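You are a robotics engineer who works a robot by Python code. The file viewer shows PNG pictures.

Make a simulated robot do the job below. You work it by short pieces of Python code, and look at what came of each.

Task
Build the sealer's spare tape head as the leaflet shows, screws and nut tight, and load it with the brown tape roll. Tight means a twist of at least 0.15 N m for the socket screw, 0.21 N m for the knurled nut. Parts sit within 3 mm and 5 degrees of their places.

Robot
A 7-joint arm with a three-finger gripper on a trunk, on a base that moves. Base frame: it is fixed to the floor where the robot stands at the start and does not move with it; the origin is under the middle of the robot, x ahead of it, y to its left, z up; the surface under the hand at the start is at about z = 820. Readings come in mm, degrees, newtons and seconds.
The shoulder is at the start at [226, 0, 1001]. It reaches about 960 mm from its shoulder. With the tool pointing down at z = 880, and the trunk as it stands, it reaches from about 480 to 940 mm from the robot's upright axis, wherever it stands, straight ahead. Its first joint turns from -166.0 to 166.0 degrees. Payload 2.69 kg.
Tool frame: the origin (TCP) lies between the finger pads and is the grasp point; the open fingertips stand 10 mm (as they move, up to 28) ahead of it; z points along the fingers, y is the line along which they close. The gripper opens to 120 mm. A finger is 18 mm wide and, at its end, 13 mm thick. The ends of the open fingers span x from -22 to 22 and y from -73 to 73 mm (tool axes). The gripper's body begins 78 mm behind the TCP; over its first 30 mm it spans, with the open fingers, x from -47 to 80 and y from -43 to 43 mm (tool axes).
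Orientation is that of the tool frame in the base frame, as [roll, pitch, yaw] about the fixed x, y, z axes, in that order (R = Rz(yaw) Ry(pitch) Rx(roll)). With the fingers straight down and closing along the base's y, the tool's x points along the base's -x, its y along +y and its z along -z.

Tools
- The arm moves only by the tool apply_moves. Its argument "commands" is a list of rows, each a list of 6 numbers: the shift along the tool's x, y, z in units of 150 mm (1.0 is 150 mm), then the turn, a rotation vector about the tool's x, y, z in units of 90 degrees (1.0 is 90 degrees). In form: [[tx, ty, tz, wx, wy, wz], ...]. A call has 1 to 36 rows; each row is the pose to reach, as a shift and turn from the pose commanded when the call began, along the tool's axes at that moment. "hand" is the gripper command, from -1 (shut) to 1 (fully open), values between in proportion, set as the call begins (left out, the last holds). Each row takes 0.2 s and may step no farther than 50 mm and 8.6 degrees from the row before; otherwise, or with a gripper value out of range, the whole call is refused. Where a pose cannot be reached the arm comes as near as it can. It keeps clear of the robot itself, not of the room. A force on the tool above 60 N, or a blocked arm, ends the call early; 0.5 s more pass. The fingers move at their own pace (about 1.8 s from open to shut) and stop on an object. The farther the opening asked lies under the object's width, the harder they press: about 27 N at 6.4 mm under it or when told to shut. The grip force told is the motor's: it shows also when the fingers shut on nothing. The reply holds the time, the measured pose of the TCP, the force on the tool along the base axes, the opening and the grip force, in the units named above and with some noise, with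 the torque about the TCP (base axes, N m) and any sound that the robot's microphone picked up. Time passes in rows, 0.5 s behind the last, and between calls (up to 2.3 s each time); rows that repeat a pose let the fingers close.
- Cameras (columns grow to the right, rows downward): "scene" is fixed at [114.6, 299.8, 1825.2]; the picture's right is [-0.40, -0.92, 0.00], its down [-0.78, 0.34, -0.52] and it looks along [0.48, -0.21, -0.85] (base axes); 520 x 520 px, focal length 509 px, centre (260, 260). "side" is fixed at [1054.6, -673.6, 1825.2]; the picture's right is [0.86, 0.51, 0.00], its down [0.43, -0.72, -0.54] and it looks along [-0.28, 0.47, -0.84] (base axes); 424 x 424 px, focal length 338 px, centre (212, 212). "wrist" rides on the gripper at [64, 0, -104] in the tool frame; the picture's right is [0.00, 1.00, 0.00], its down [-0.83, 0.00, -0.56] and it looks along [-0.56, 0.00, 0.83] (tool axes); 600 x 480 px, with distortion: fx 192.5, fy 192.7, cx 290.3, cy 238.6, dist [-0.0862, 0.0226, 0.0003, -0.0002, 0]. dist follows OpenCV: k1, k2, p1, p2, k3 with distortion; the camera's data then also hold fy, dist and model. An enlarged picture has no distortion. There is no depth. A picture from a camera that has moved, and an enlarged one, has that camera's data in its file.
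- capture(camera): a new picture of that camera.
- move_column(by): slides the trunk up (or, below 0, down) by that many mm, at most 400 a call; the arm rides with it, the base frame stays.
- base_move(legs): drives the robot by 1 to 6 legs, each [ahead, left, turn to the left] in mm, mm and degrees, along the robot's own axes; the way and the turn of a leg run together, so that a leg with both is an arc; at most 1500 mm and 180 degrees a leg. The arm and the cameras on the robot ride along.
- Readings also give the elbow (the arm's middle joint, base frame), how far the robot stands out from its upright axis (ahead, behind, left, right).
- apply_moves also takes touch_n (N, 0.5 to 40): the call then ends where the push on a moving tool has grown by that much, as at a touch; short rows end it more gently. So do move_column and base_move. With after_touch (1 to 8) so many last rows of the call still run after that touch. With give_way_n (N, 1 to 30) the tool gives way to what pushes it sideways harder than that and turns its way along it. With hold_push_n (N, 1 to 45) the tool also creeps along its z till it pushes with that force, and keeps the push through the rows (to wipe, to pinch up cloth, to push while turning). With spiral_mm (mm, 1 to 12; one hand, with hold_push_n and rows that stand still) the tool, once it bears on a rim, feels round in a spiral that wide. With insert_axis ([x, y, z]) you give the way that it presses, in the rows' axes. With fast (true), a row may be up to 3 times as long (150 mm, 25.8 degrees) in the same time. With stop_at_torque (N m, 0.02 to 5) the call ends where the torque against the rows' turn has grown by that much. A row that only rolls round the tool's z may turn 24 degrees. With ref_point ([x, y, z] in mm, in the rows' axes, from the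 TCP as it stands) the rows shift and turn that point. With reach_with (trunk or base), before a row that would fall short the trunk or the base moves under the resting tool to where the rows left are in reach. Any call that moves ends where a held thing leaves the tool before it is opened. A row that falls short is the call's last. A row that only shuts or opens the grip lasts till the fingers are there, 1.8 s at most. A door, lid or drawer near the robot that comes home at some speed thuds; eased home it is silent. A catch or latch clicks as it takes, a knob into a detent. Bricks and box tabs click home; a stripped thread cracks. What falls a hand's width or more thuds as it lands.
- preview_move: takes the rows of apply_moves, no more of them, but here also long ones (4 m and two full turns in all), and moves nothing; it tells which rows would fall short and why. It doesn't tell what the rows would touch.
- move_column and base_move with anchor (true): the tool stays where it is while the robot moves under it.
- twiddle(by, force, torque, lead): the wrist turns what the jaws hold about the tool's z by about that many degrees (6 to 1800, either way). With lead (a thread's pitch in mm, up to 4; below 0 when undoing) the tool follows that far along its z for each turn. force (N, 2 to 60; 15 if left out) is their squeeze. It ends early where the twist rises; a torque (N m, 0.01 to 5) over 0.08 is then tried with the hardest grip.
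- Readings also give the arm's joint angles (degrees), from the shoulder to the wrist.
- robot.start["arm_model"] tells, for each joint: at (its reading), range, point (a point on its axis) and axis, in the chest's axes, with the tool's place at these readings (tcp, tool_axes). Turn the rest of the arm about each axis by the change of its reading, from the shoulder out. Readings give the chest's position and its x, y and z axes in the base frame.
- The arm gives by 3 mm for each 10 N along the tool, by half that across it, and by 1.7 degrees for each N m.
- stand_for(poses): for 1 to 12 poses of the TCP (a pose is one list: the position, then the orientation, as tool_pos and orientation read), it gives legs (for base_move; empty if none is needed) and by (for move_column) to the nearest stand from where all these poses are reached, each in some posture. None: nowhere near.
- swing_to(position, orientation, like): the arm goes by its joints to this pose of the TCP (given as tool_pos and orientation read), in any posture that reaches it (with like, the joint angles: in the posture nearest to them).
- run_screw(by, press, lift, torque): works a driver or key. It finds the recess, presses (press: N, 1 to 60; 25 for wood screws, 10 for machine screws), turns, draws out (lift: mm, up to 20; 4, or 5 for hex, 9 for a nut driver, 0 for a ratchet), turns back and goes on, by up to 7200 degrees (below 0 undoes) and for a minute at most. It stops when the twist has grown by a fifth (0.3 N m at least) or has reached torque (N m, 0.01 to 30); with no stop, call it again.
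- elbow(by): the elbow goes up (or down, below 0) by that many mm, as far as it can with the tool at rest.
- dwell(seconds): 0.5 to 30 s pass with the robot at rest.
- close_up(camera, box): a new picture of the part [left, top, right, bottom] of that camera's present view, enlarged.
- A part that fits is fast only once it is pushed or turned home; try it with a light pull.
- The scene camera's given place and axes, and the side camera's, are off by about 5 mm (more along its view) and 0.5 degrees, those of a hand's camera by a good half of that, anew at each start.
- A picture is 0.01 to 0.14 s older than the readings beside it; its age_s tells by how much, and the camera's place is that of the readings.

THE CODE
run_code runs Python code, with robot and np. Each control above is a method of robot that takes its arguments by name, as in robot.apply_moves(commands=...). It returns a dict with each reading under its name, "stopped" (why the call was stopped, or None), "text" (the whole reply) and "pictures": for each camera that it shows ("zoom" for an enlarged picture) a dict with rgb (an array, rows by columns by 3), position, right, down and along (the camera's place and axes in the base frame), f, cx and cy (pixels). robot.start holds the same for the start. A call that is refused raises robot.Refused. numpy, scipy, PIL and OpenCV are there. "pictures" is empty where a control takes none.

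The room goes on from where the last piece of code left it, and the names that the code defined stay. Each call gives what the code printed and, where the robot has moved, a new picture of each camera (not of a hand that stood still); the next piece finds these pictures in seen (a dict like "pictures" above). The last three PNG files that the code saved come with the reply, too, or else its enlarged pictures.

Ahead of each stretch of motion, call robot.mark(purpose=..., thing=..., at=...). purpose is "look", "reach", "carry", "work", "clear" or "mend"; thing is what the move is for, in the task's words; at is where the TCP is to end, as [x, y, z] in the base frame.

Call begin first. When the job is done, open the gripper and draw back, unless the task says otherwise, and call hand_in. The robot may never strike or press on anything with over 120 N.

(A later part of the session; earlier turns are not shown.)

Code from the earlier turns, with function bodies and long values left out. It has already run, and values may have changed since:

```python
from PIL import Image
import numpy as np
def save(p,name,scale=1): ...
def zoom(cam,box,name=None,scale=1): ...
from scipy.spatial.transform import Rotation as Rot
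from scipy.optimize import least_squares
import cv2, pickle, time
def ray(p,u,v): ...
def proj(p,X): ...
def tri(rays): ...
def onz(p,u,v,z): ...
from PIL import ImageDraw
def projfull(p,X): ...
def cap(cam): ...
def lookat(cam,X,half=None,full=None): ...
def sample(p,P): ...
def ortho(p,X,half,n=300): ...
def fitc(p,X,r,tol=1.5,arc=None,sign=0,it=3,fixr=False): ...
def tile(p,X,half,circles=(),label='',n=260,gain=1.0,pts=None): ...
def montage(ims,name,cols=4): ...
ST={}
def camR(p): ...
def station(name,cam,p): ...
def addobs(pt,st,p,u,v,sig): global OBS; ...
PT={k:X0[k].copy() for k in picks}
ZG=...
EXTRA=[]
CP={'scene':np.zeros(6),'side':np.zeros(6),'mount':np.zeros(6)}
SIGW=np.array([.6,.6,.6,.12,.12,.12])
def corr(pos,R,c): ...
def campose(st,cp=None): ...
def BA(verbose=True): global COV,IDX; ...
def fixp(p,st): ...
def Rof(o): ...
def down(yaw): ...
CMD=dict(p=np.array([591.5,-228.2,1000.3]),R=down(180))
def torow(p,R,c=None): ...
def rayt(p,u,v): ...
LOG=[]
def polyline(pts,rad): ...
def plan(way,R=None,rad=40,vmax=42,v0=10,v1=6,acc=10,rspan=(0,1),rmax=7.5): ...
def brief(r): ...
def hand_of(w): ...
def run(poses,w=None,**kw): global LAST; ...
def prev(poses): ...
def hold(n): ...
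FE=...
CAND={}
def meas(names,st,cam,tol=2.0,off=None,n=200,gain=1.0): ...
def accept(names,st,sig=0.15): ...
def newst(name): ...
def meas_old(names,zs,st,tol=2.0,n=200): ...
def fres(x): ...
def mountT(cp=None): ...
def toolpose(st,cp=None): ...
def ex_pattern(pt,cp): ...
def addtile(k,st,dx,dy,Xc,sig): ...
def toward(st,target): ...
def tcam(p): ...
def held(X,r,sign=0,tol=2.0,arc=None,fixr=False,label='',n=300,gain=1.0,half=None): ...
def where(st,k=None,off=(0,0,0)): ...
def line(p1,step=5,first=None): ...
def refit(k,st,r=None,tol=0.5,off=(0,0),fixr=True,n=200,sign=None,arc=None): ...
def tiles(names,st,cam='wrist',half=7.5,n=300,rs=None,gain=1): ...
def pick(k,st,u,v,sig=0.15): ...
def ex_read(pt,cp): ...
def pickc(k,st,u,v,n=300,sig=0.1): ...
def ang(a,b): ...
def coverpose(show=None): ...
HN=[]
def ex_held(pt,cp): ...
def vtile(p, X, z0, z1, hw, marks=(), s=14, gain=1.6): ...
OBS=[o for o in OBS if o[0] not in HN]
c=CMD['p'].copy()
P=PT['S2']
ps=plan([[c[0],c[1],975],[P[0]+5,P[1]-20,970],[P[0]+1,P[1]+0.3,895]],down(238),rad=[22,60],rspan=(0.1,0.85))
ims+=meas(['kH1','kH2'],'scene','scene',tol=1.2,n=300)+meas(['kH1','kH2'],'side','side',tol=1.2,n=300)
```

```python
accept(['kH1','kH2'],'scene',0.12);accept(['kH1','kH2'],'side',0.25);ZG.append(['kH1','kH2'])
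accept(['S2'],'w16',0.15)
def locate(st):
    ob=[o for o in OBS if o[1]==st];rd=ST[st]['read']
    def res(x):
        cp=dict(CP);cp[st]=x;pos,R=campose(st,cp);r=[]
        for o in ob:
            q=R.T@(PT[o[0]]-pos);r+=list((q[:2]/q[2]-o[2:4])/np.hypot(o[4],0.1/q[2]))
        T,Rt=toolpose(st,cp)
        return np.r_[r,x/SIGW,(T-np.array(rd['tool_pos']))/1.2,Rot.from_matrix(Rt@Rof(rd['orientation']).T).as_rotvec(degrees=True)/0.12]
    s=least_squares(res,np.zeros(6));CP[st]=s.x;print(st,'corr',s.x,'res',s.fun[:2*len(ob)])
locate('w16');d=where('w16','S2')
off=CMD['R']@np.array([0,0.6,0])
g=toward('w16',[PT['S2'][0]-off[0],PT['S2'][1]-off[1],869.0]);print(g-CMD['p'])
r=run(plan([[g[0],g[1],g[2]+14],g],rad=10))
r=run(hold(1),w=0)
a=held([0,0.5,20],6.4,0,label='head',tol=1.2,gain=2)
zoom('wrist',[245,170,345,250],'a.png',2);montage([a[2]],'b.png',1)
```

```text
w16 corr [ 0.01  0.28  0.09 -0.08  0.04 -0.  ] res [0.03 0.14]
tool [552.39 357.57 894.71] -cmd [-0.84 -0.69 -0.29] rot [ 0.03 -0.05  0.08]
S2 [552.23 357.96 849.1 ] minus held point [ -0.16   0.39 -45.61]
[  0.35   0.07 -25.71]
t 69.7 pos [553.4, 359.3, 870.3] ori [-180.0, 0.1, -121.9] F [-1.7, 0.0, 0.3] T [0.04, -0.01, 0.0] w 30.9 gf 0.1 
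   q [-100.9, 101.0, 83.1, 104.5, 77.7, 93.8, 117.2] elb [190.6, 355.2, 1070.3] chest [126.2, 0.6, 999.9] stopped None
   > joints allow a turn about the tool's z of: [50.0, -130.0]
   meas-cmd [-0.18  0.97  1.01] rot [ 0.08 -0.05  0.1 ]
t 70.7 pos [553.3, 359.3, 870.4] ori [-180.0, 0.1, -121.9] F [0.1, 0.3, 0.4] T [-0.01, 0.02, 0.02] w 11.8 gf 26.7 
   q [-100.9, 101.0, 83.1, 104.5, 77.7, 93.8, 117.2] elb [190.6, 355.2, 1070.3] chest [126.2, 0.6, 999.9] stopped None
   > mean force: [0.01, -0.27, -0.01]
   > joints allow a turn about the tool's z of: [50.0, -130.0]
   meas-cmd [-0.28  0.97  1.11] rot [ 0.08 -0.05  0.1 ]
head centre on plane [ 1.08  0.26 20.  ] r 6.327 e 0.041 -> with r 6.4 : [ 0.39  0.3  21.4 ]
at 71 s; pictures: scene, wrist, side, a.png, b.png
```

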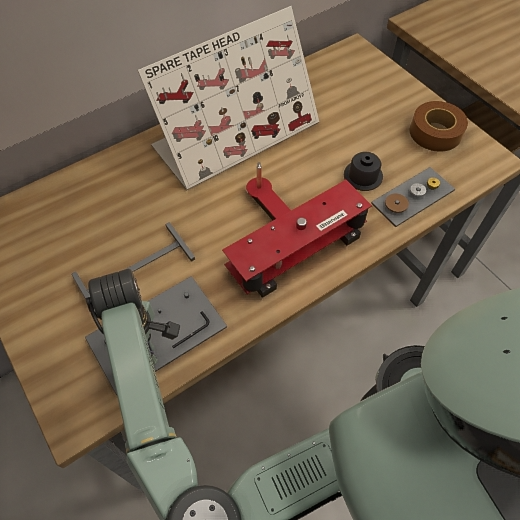

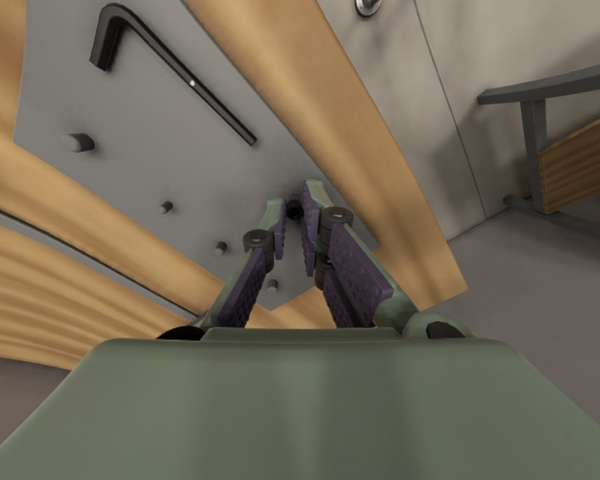

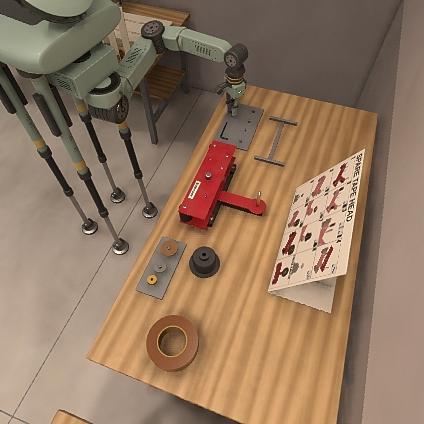

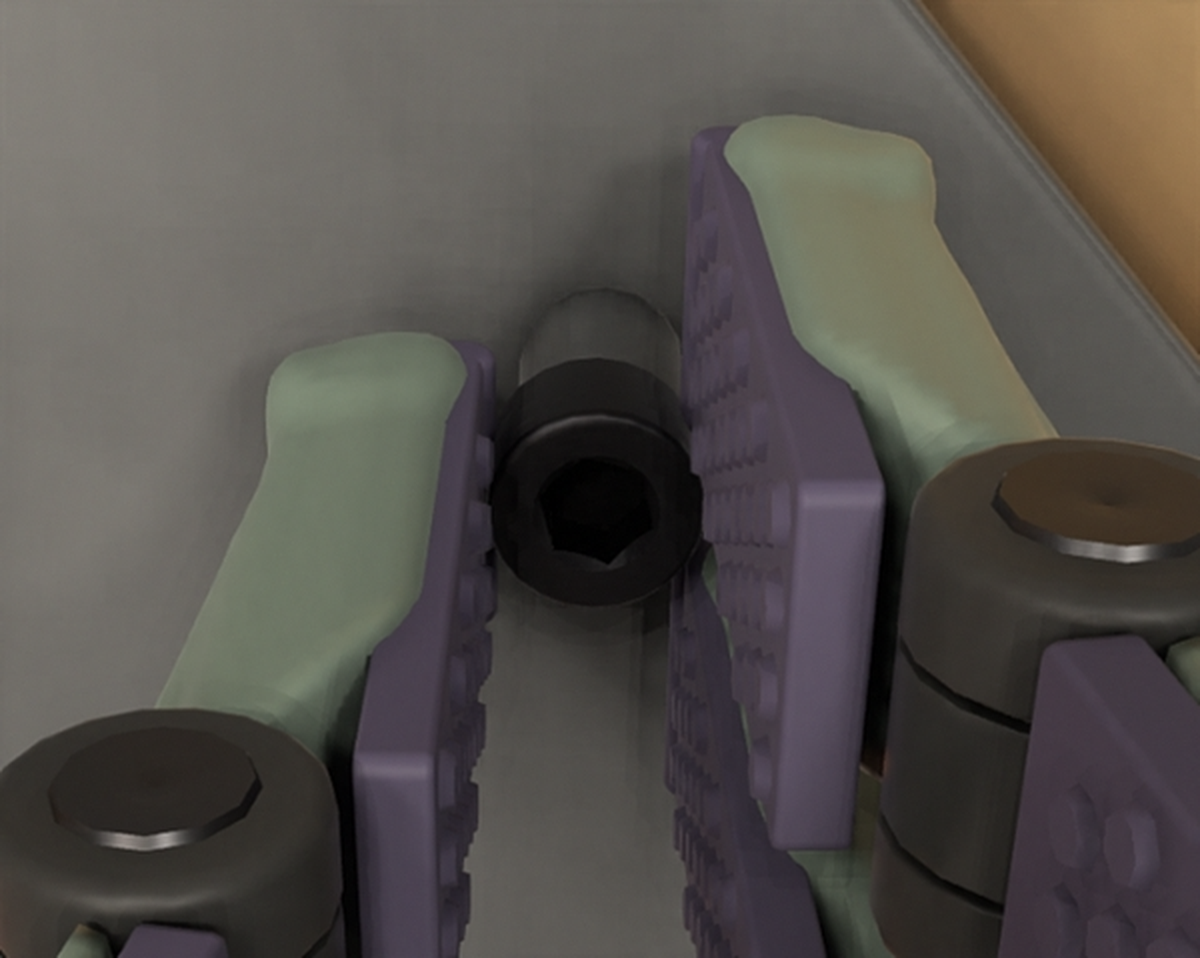

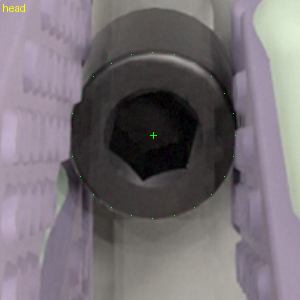

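```python
p=tcam(zoom('wrist',[245,170,345,250]))
for (u,v),fx in [((493,343),9.2),((692,130),22.2),((666,780),-22.2)]:
    o,d=ray(p,u/2,v/2);print('tip',o+d*(fx-o[0])/d[0])
c=CMD['p'].copy();P=PT['H1'];off=CMD['R']@np.array([0.6,0.3,0])
ps=plan([[c[0],c[1],980],[P[0],P[1],982],[P[0]-off[0]+0.4,P[1]-off[1]+0.9,959]],rad=[70,20],v0=6,acc=9)
prev(ps)
robot.mark(purpose='carry',thing='socket screw',at=[P[0],P[1],946])
r=run(ps)
newst('w17')
ims=meas(['kH1','kH2'],'w17','wrist',tol=2,n=300)
montage(ims+tiles(['P1','P2','P3','P4','SP','bolt1','bolt'],'w17'),'a.png',5)
a=held([0,0.5,20],6.4,0,label='head',tol=1.2,gain=2)
zoom('wrist',[245,150,345,230],'b.png',2)
lookat('scene',[P[0],P[1],920]);save(lookat('side',[P[0],P[1],920]),'c.png',2)
```

```text
tip [ 9.2  -5.96 26.14]
tip [22.2   5.32 25.32]
tip [-22.2    5.48  26.83]
15 rows; every row is in reach
t 74.1 pos [633.4, 32.5, 959.0] ori [-180.0, 0.1, -121.9] F [0.7, 0.7, 0.0] T [-0.01, -0.01, 0.01] w 11.8 gf 27.2 
   q [-67.4, 112.7, 73.6, 113.8, 62.7, 94.8, 71.0] elb [384.5, 291.0, 1150.4] chest [126.2, -1.4, 999.0] stopped None
   > joints allow a turn about the tool's z of: [110.0, -50.0]
   meas-cmd [-0.84 -0.9   0.  ] rot [ 0.08 -0.05  0.1 ]
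w17 cam in tool [  64.77   -0.5  -101.61] [ 0.09  0.24 -0.34]
head centre on plane [ 0.99  0.26 20.  ] r 6.343 e 0.043 -> with r 6.4 : [ 0.45  0.3  21.09]
at 74 s; pictures: scene, wrist, side, a.png, b.png, c.png
```

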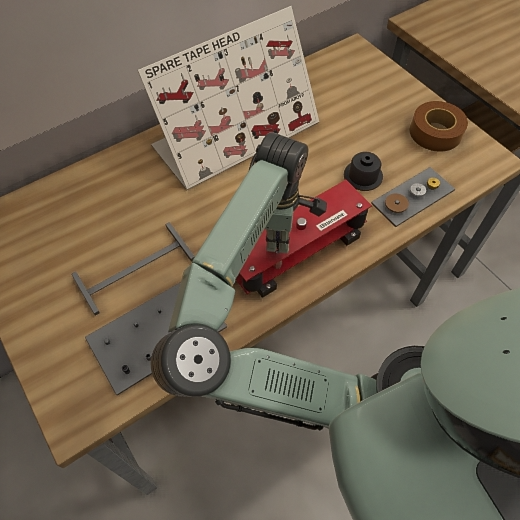

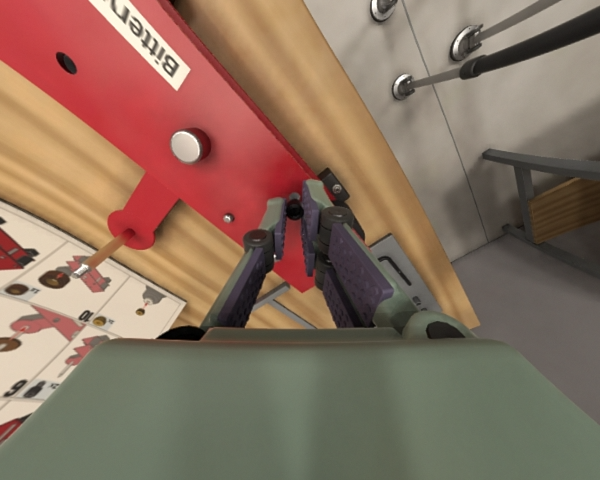

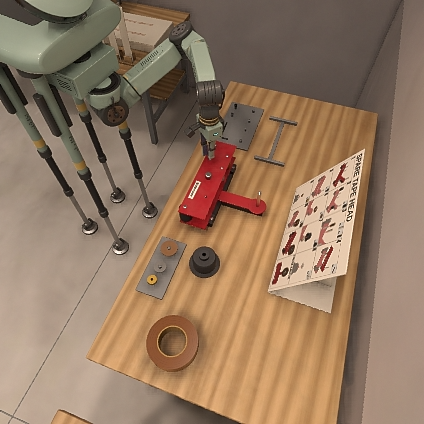

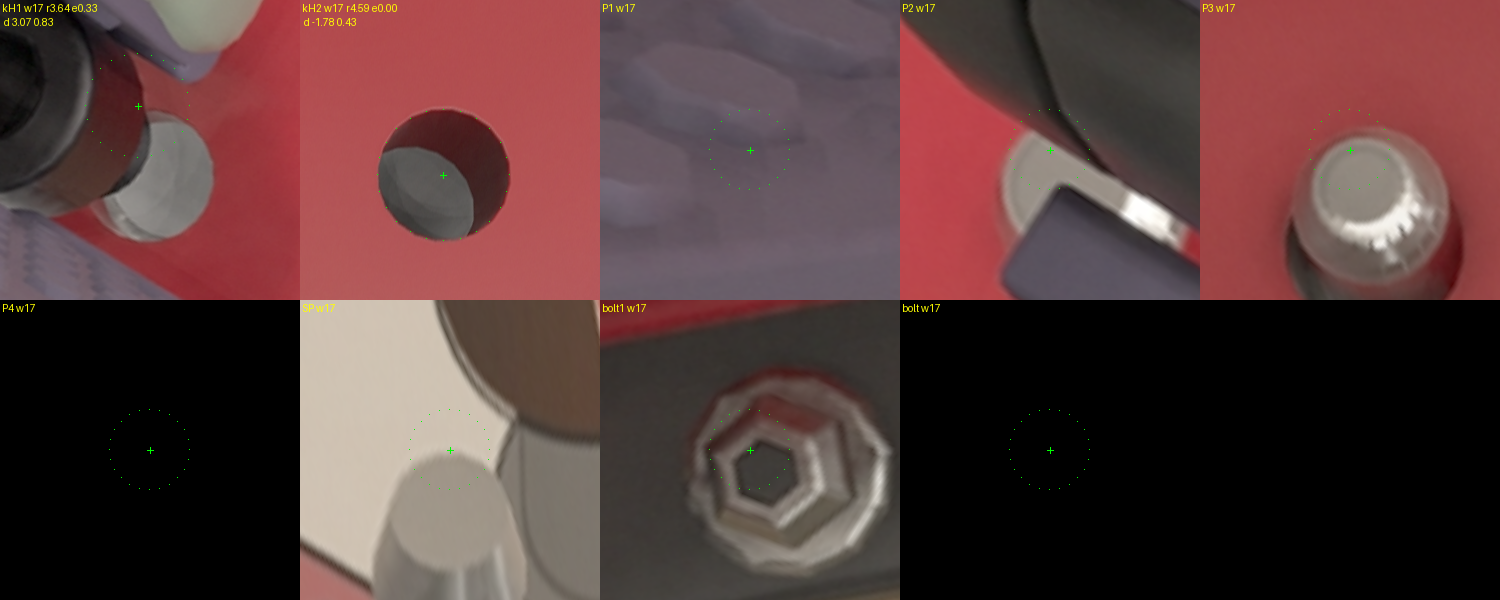

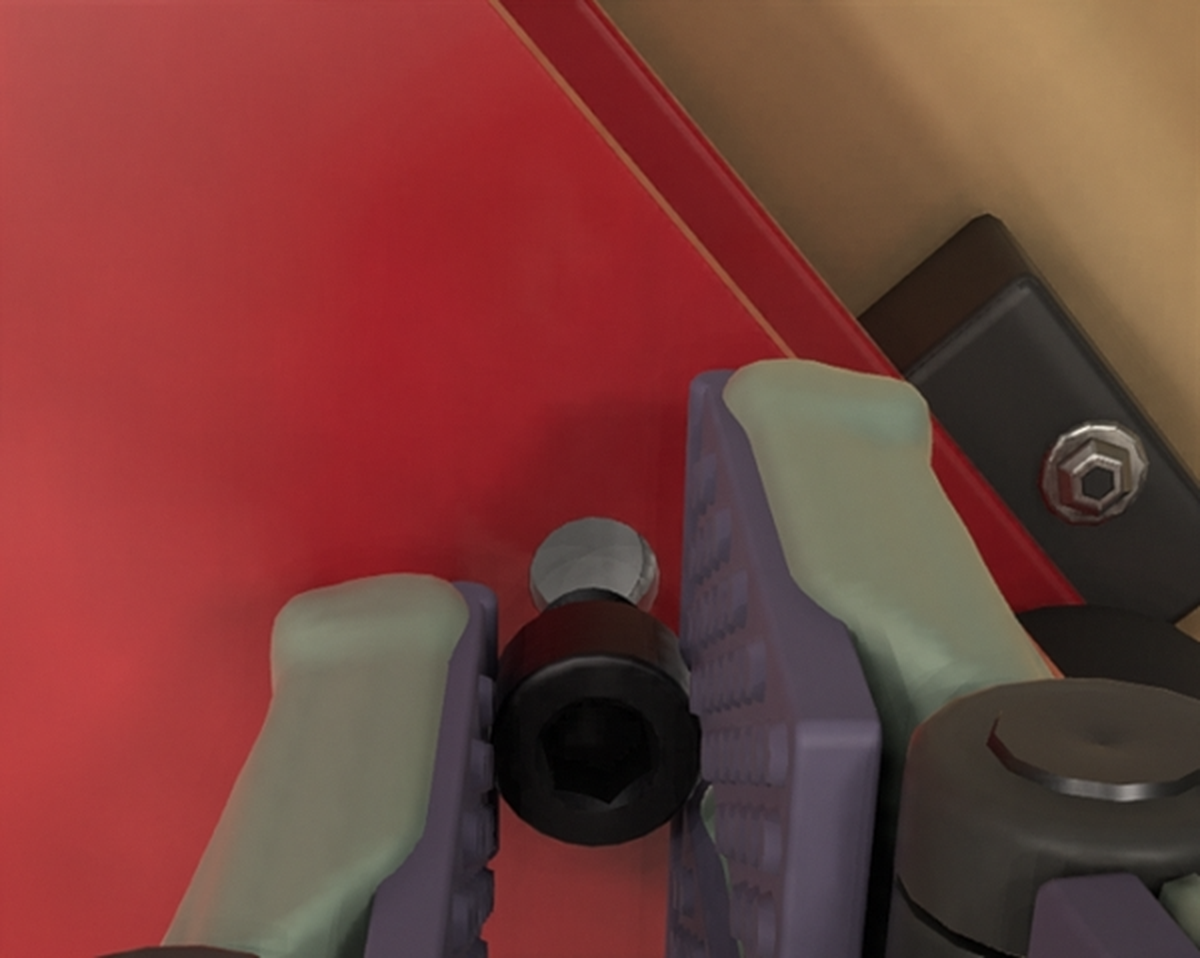

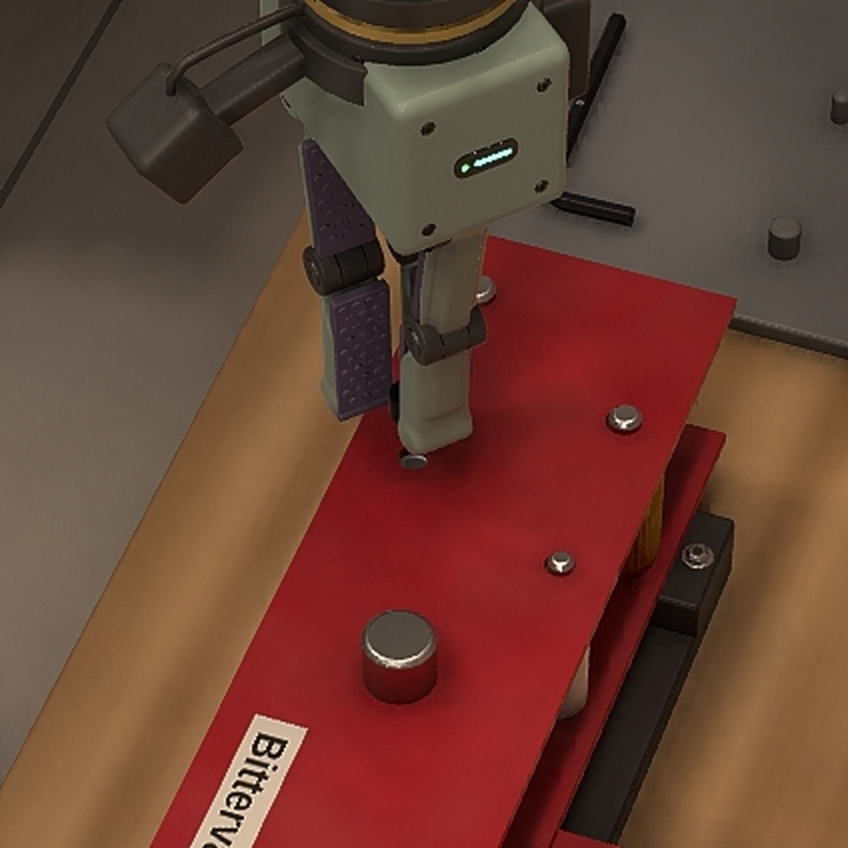

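```python
pick('P3','w17',1361,180);pick('SP','w17',448,512,0.2);pick('bolt1','w17',764,472);accept(['kH2'],'w17',0.1)
p=CAND[('kH1','w17')][0];C,rr,e,Q=fitc(p,PT['kH1']+[-1.8,0,0],4.5,tol=0.8,arc=(150,340),fixr=True);u,v=proj(p,C);addobs('kH1','w17',p,u,v,0.1/150);print(C-PT['kH1'],e)
t0=time.time();sd=BA(False);print(time.time()-t0,CP['w17'])
where('w17','H1',[0.3,0.3,41.4]);d=where('w17','kH1',[0.3,0.3,41.4]);print(PT['kH2'],PT['H2'])
b=held([0.3,0.3,29.4],6.5,0,arc=(-55,55),fixr=True,label='head low',gain=2,tol=1)
p=tcam(lookat('wrist',[0,0,35],10,tcam(cap('wrist'))))
ims=[tile(p,[0.3,0.3,z],8,[(np.array([0.3,0.3,z]),4),(np.array([0.3,0.3,z]),3.3)],str(z),n=300,gain=2) for z in (37.4,39.4,41.4)]
montage([b[2]]+ims,'a.png',4)
```

```text
[-1.88  0.04  0.  ] 0.03891726283652597
21.225426197052002 [-0.45  0.93 -0.4  -0.01 -0.07  0.03]
tool [633.11  32.48 957.76] -cmd [-1.13 -0.92 -1.24] rot [ 0.07 -0.09  0.17]
H1 [633.36  31.84 905.18] minus held point [  0.6   -0.6  -11.18]
tool [633.11  32.48 957.76] -cmd [-1.13 -0.92 -1.24] rot [ 0.07 -0.09  0.17]
kH1 [632.59  32.25 909.1 ] minus held point [-0.17 -0.18 -7.26]
[ 706.1  -116.81  909.08] [ 706.84 -117.3   905.16]
head low centre on plane [ 0.58  0.12 29.4 ] r 6.5 e 0.194 -> with r 6.5 : [ 0.58  0.12 29.4 ]
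at 74 s; pictures: a.png
```

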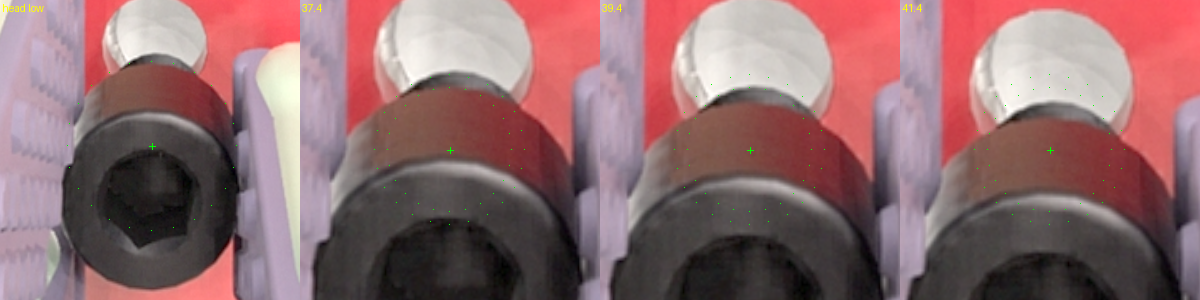

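```python
c=CMD['p']+[0.2,-0.4,0]
r=run(line([c[0],c[1],942.0],1.5,first=[c[0],c[1],953.5]),touch_n=4)
a=held([0,0.5,21.4],6.4,0,label='head',tol=1.2,gain=2)
zoom('wrist',[245,150,345,230],'b.png',2)
newst('w18');meas(['kH2'],'w18','wrist',tol=2.5);montage(tiles(['P3','SP','bolt1'],'w18'),'a.png',3)
```

```text
t 76.6 pos [634.5, 32.2, 943.0] ori [179.9, 0.1, -121.9] F [0.1, 1.4, -0.3] T [0.03, 0.07, -0.02] w 11.8 gf 26.5 
   q [-67.3, 111.8, 75.1, 114.9, 64.1, 93.6, 70.5] elb [385.0, 294.6, 1141.4] chest [126.2, -1.4, 999.0] stopped stopped in row 9: the force on the tool changed by as much as was asked; the commanded pose now lies on the row's line, as far along as the tool got
   > joints allow a turn about the tool's z of: [110.0, -60.0]
   > stopped in row 9: the force on the tool changed by as much as was asked; the commanded pose now lies on the row's line, as far along as the tool got
   meas-cmd [0. 0. 0.] rot [0.14 0.03 0.1 ]
head centre on plane [ 0.1   0.13 21.4 ] r 6.396 e 0.049 -> with r 6.4 : [ 0.06  0.14 21.48]
w18 cam in tool [  64.52   -0.52 -103.11] [ 0.16  0.13 -0.22]
at 77 s; pictures: scene, wrist, side, b.png, a.png
```

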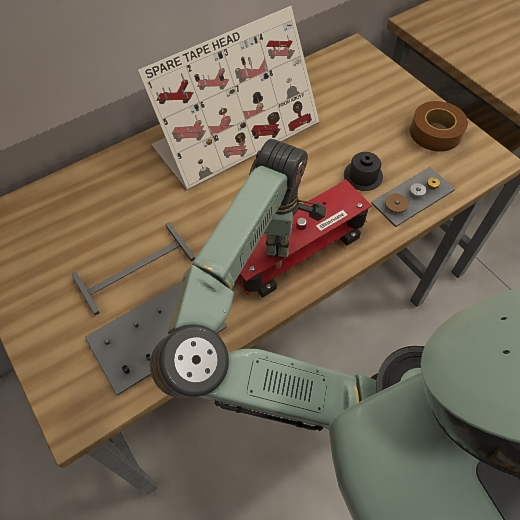

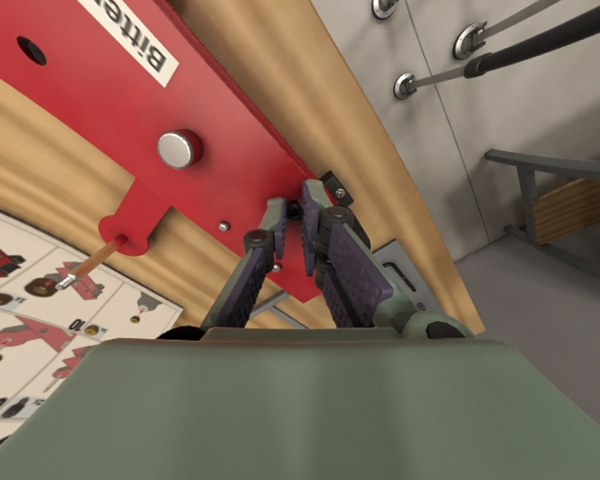

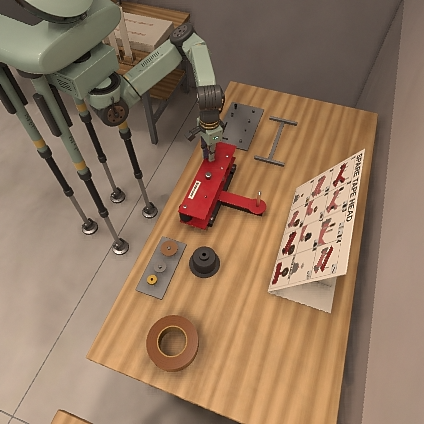

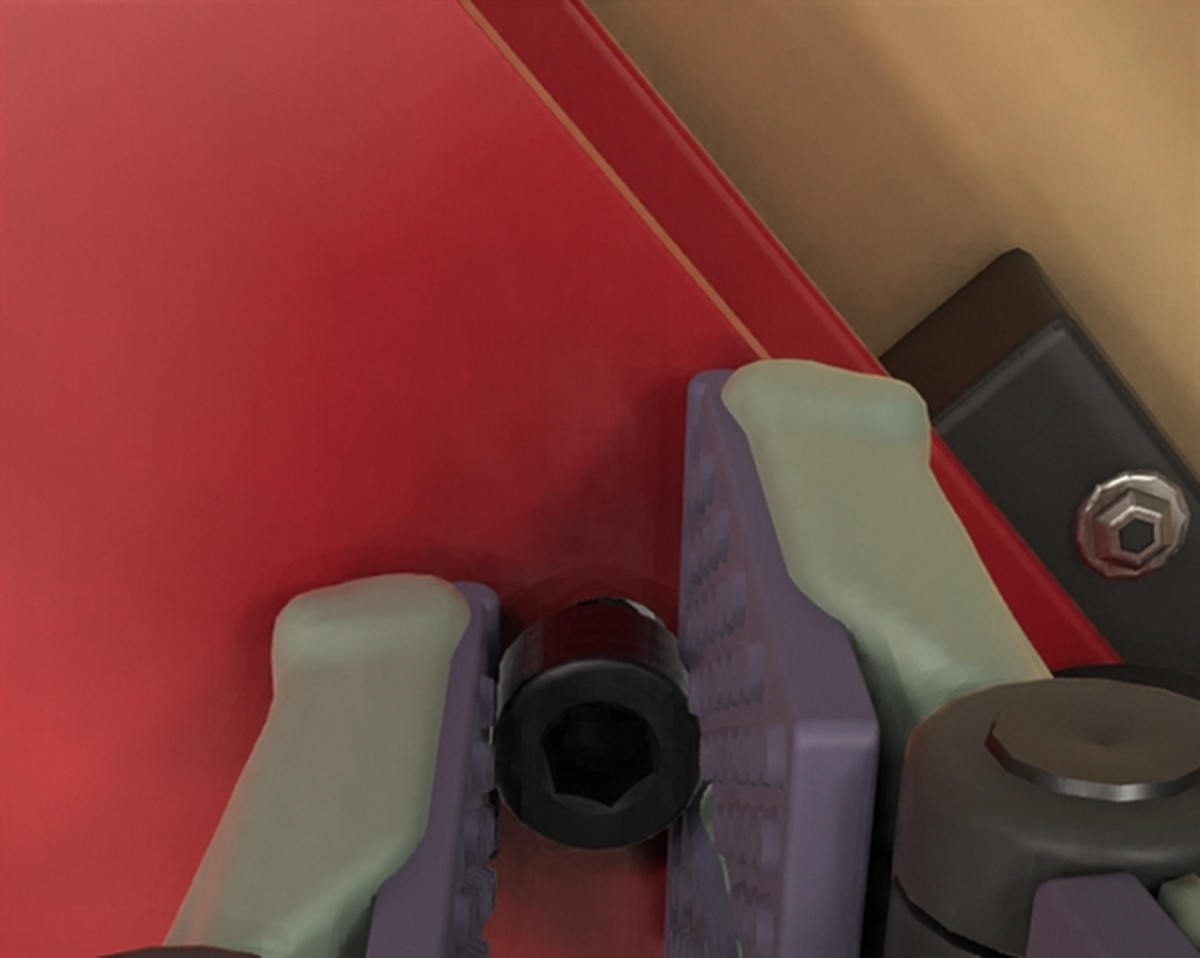

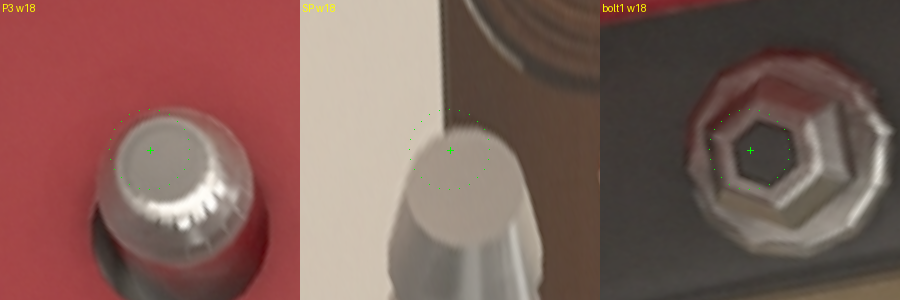

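```python
CMD['p'][:2]=c[:2]
pick('P3','w18',162,159);pick('SP','w18',464,188,0.2);pick('bolt1','w18',764,152);accept(['kH2'],'w18',0.2)
locate('w18');where('w18','H1',[0.1,0.2,39.4])
robot.mark(purpose='work',thing='socket screw',at=[PT['H1'][0],PT['H1'][1],938])
r=run([(CMD['p']+[0,0,-1.0],CMD['R'])])
```

```text
w18 corr [ 0.11  0.45 -0.18 -0.08  0.01 -0.06] res [-0.02 -0.37 -0.17  0.52  0.26 -0.12  0.06  0.33]
tool [633.77  32.4  942.81] -cmd [-0.67 -0.6  -0.19] rot [ 0.12 -0.01  0.15]
H1 [633.36  31.84 905.18] minus held point [-0.19 -0.67  1.77]
t 76.9 pos [634.5, 32.2, 943.0] ori [179.9, 0.1, -121.9] F [-0.4, 0.4, -0.7] T [0.02, 0.02, 0.01] w 11.8 gf 26.6 
   q [-67.3, 111.8, 75.1, 114.9, 64.1, 93.6, 70.5] elb [385.0, 294.6, 1141.4] chest [126.2, -1.4, 999.0] stopped None
   > joints allow a turn about the tool's z of: [110.0, -60.0]
   meas-cmd [ 0.06 -0.8   1.  ] rot [0.14 0.03 0.1 ]
at 77 s; pictures: scene, wrist, side
```

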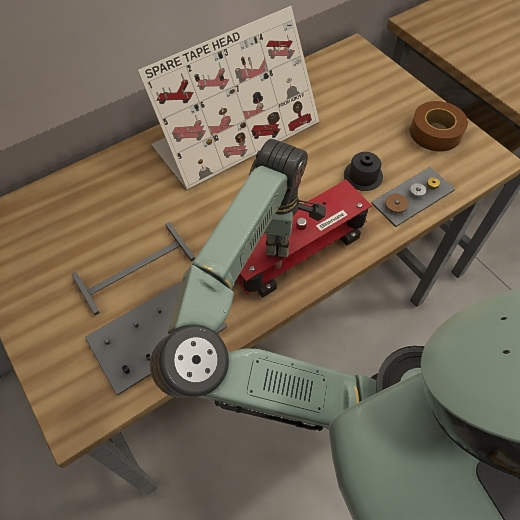

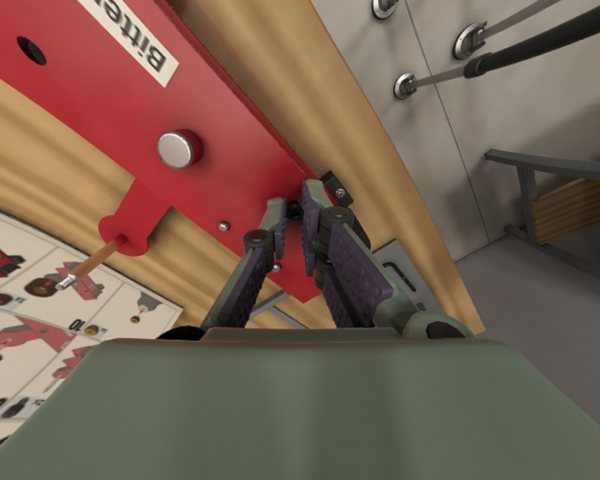

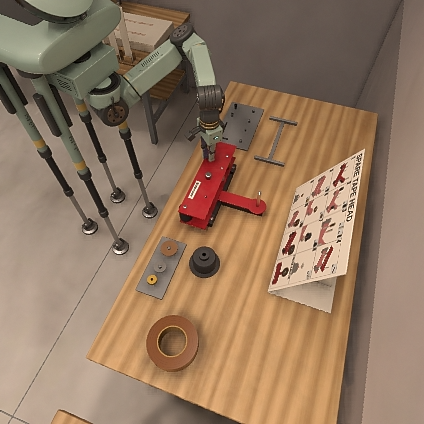

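```python
def tw(**kw):
    global LAST
    r=robot.twiddle(**kw);LAST=r;LOG.append((dict(CMD),{k:v for k,v in r.items() if k!='pictures'}));brief(r);return r
r=tw(by=540,force=20,torque=0.25,lead=1.25)
newst('w19');ims=meas(['kH2'],'w19','wrist',tol=2.5,n=300);montage(ims+tiles(['P1','P2','P3','SP','bolt1'],'w19'),'a.png',3)
zoom('wrist',[245,150,345,230],'b.png',2)
save(lookat('side',[633,32,920]),'c.png',2)
```

```text
t 119.8 pos [632.4, 31.6, 940.6] ori [179.5, -0.2, 177.8] F [-0.6, -0.3, 0.1] T [0.03, 0.0, 0.01] w 18.2 gf 0.1 
   q [-61.8, 97.1, 66.9, 115.3, 73.2, 108.0, 124.7] elb [424.3, 297.1, 1059.9] chest [126.2, -1.4, 999.0] stopped None
   > mean force: [-0.29, -0.04, -0.19]
   > fingers rolled: 540.0
   > strokes: 7
w19 cam in tool [  63.05   -0.61 -102.79] [ 0.07  0.2  -0.08]
at 120 s; pictures: scene, wrist, side, a.png, b.png, c.png
```

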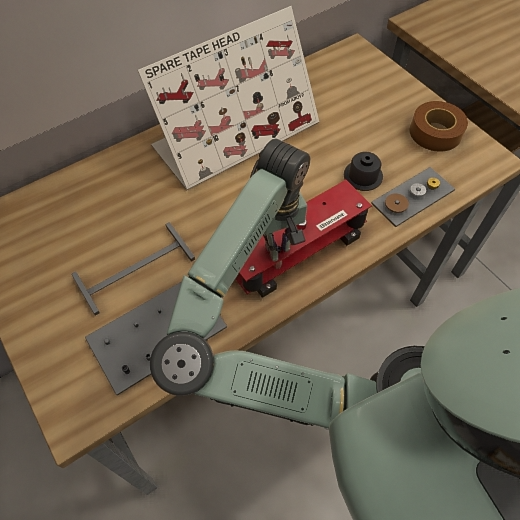

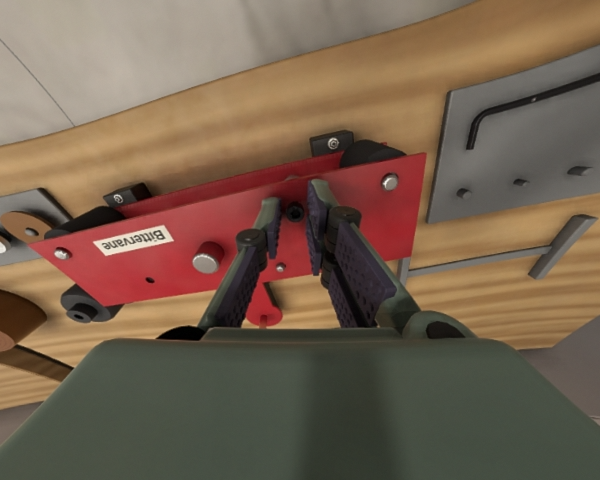

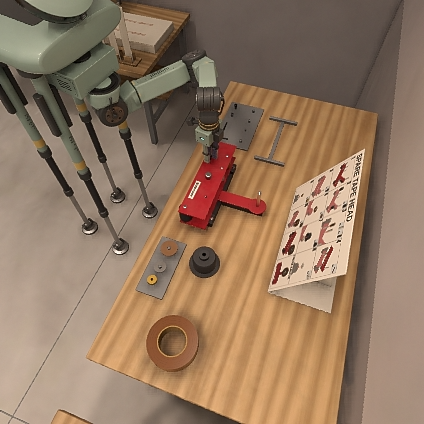

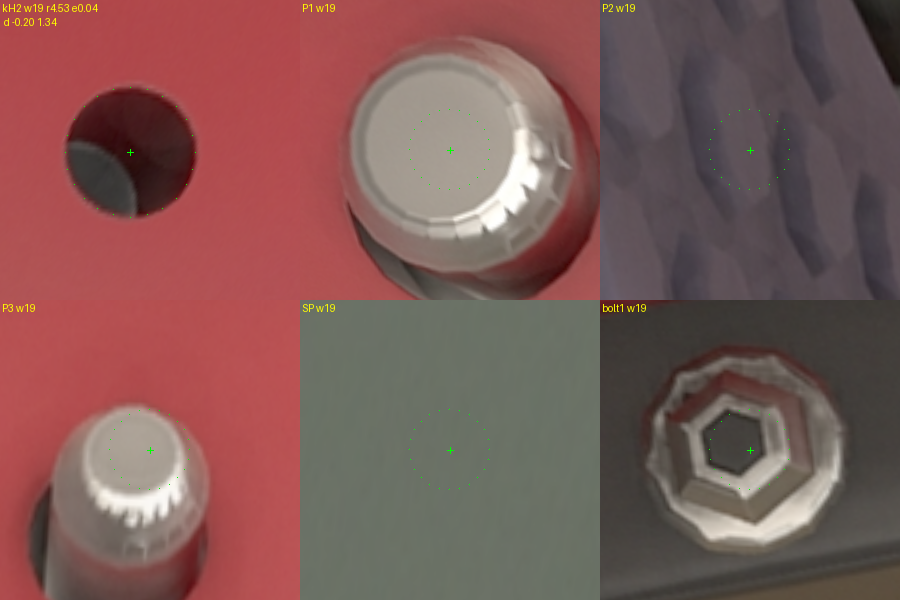

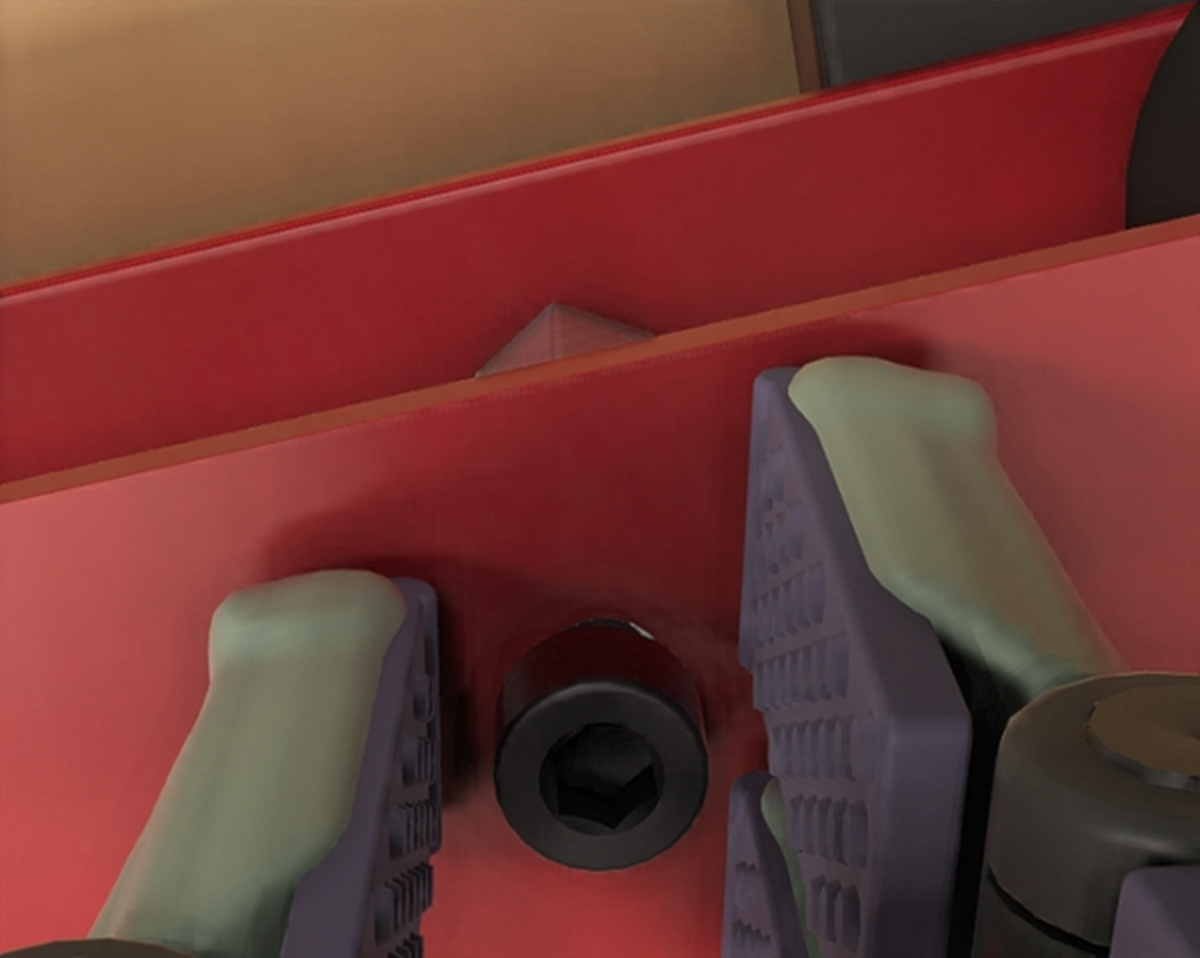

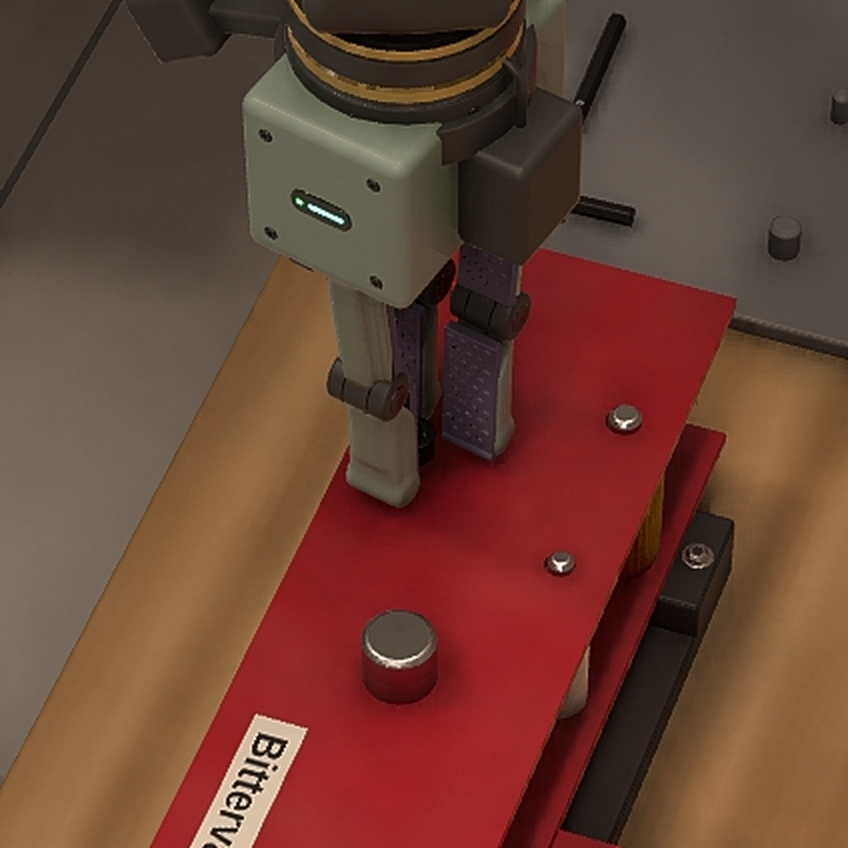

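```python
pick('P1','w19',440,142);pick('P3','w19',133,452);pick('bolt1','w19',734,442);accept(['kH2'],'w19',0.25)
ims=meas(['hub'],'w19','wrist',tol=2.5,n=300);accept(['hub'],'w19',0.25)
locate('w19');T,Rt=toolpose('w19');print(T,Rot.from_matrix(Rt).as_euler('xyz',degrees=True))
def headz(st,k,z0):
    X=np.array([PT[k][0],PT[k][1],z0]);p=fixp(lookat('wrist',X,10,fixp(cap('wrist'),st)),st)
    C,rr,e,Q=fitc(p,X,6.4,tol=1.5);o=p['position'];d=C-o
    t=((X-o)[:2]@d[:2])/(d[:2]@d[:2]);A=o+d*t;B=o+d*6.4/rr
    print('head: nearest the axis',A,'by size',B,'r',rr,'e',e)
    return vtile(p,PT[k],900,930,12,[(A[2],6.5),(A[2]-8,6.5),(909.1,4.5)],gain=2)
montage([headz('w19','H1',921)],'a.png',1)
```

```text
w19 corr [-0.74  0.   -0.57  0.03 -0.   -0.07] res [ 0.45 -0.36 -0.53  0.44 -0.27  0.12 -0.41 -0.11  0.36 -0.13]
[633.05  31.47 940.15] [179.42  -0.2  177.76]
head: nearest the axis [633.35  32.   920.81] by size [634.15  32.03 919.22] r 6.307777918957529 e 0.0427595704265169
at 120 s; pictures: a.png
```

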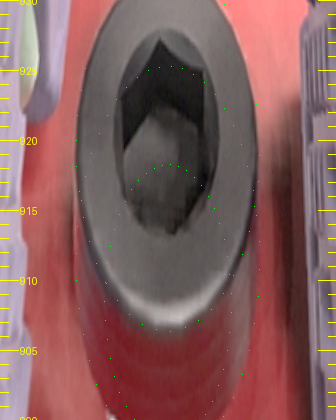

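```python
r=tw(by=1400,force=20,torque=0.25,lead=1.1)
newst('w20');ims=meas(['kH2','hub'],'w20','wrist',tol=2.5,n=300);montage(ims+tiles(['P1','P2','P3','SP','bolt1','bolt'],'w20'),'a.png',4)
zoom('wrist',[245,150,345,230],'b.png',2)
```

```text
t 179.1 pos [632.8, 31.0, 938.2] ori [179.4, -0.4, 160.2] F [-0.2, 0.2, 0.0] T [-0.01, 0.01, 0.0] w 18.2 gf 0.1 
   q [-58.5, 91.7, 61.8, 114.6, 76.0, 115.3, 140.3] elb [441.2, 290.2, 1015.5] chest [125.8, -0.2, 989.0] stopped None
   > mean force: [-0.3, -0.03, -0.46]
   > fingers rolled: 930.0
   > strokes: 6
w20 cam in tool [  62.61   -1.21 -103.88] [ 0.04  0.15 -0.14]
at 179 s; pictures: scene, wrist, side, a.png, b.png
```

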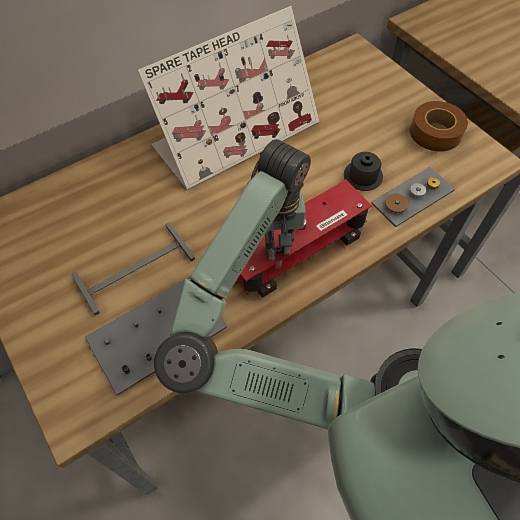

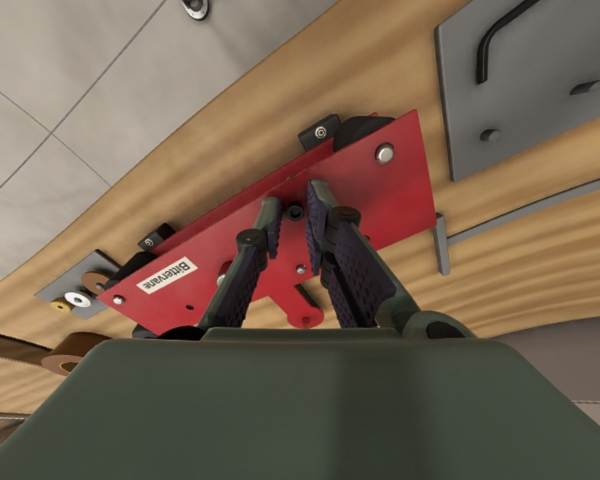

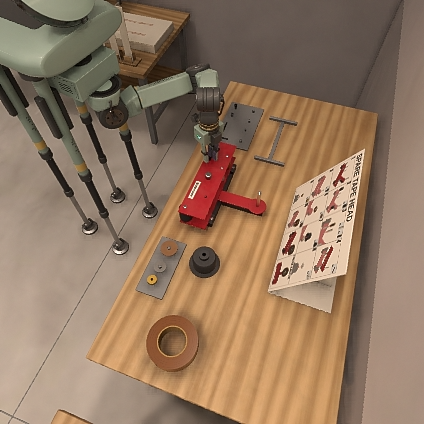

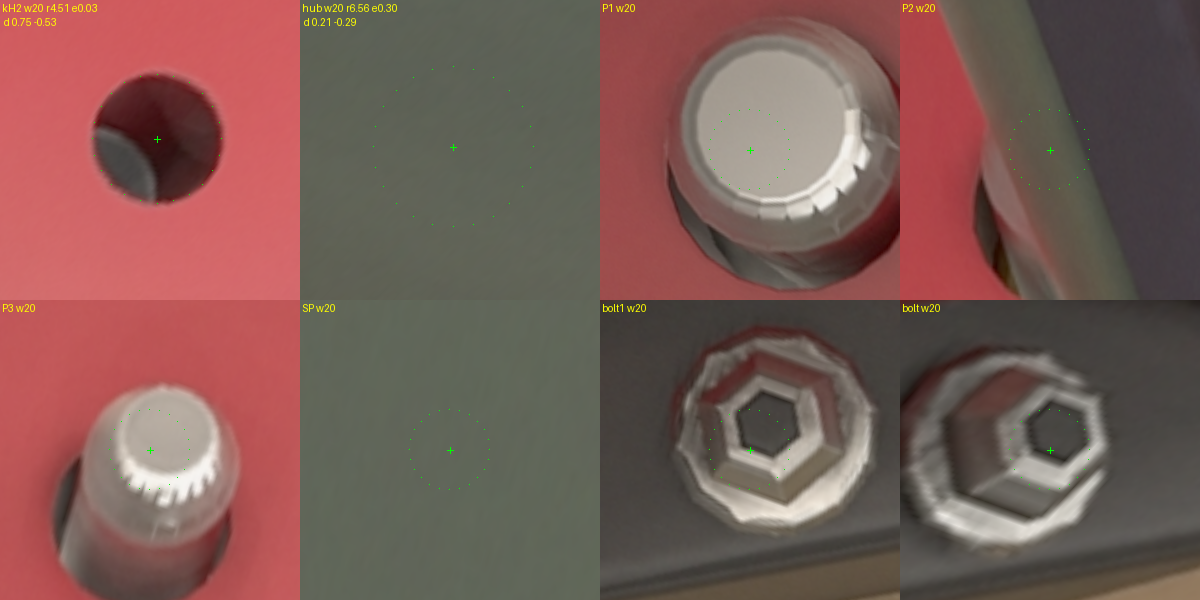

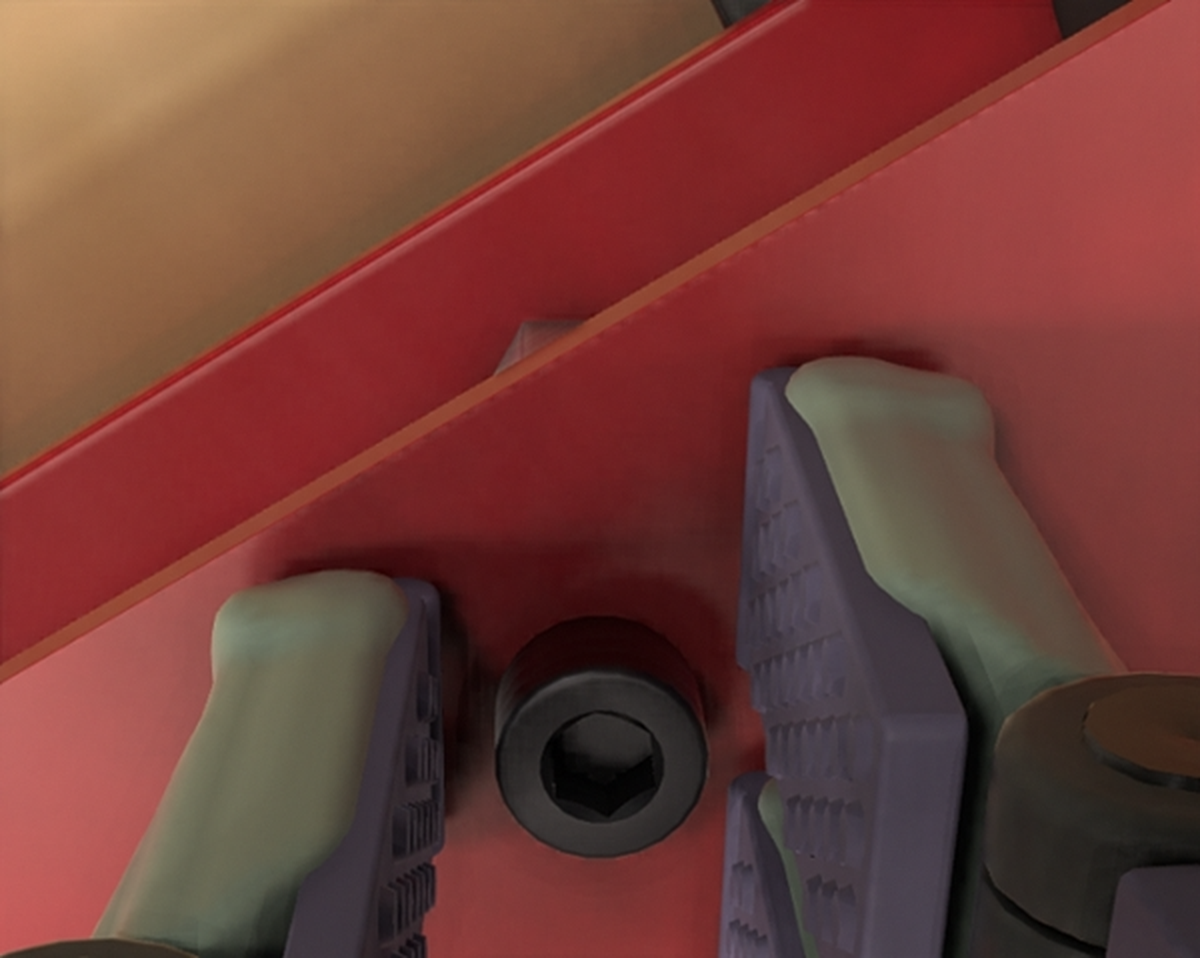

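```python
print(r['text'])
pick('P1','w20',772,125);pick('P3','w20',168,433);pick('bolt1','w20',769,423);pick('bolt','w20',1058,431,0.25);accept(['kH2'],'w20',0.25)
locate('w20');T,Rt=toolpose('w20');print(T,Rot.from_matrix(Rt).as_euler('xyz',degrees=True))
im=headz('w20','H1',917.5)
```

```text
time_s: 179.1
tool_pos: [632.8, 31.0, 938.2]
orientation: [179.4, -0.4, 160.2]
contact_force: [-0.2, 0.2, 0.0]
mean force: [-0.3, -0.03, -0.46]
wrist_torque: [-0.01, 0.01, 0.0]
grip_width: 18.2
grip_force: 0.1
joint angles: [-58.5, 91.7, 61.8, 114.6, 76.0, 115.3, 140.3]
elbow: [441.2, 290.2, 1015.5]
trunk travel left (down, up): [-569.0, 44.0]
robot x, y, heading: [3.5, -4.4, -0.0]
stands out: [683.0, 306.0, 364.0, 306.0]
chest position: [125.8, -0.2, 989.0]
chest axes: [[1.0, 0.0, 0.0], [0.0, 1.0, 0.0], [0.0, 0.0, 1.0]]
fingers rolled: 930.0
strokes: 6
w20 corr [ 0.42 -0.83 -1.14  0.07  0.02 -0.06] res [ 0.16 -0.46  0.18  0.22  0.09 -0.26 -0.15  0.14 -0.11  0.06]
[632.99  31.34 938.84] [179.38  -0.42 160.2 ]
head: nearest the axis [633.34  31.79 918.04] by size [634.14  31.57 916.36] r 6.341883137654423 e 0.07659174114048328
at 179 s; pictures: 575_zoom.png
```

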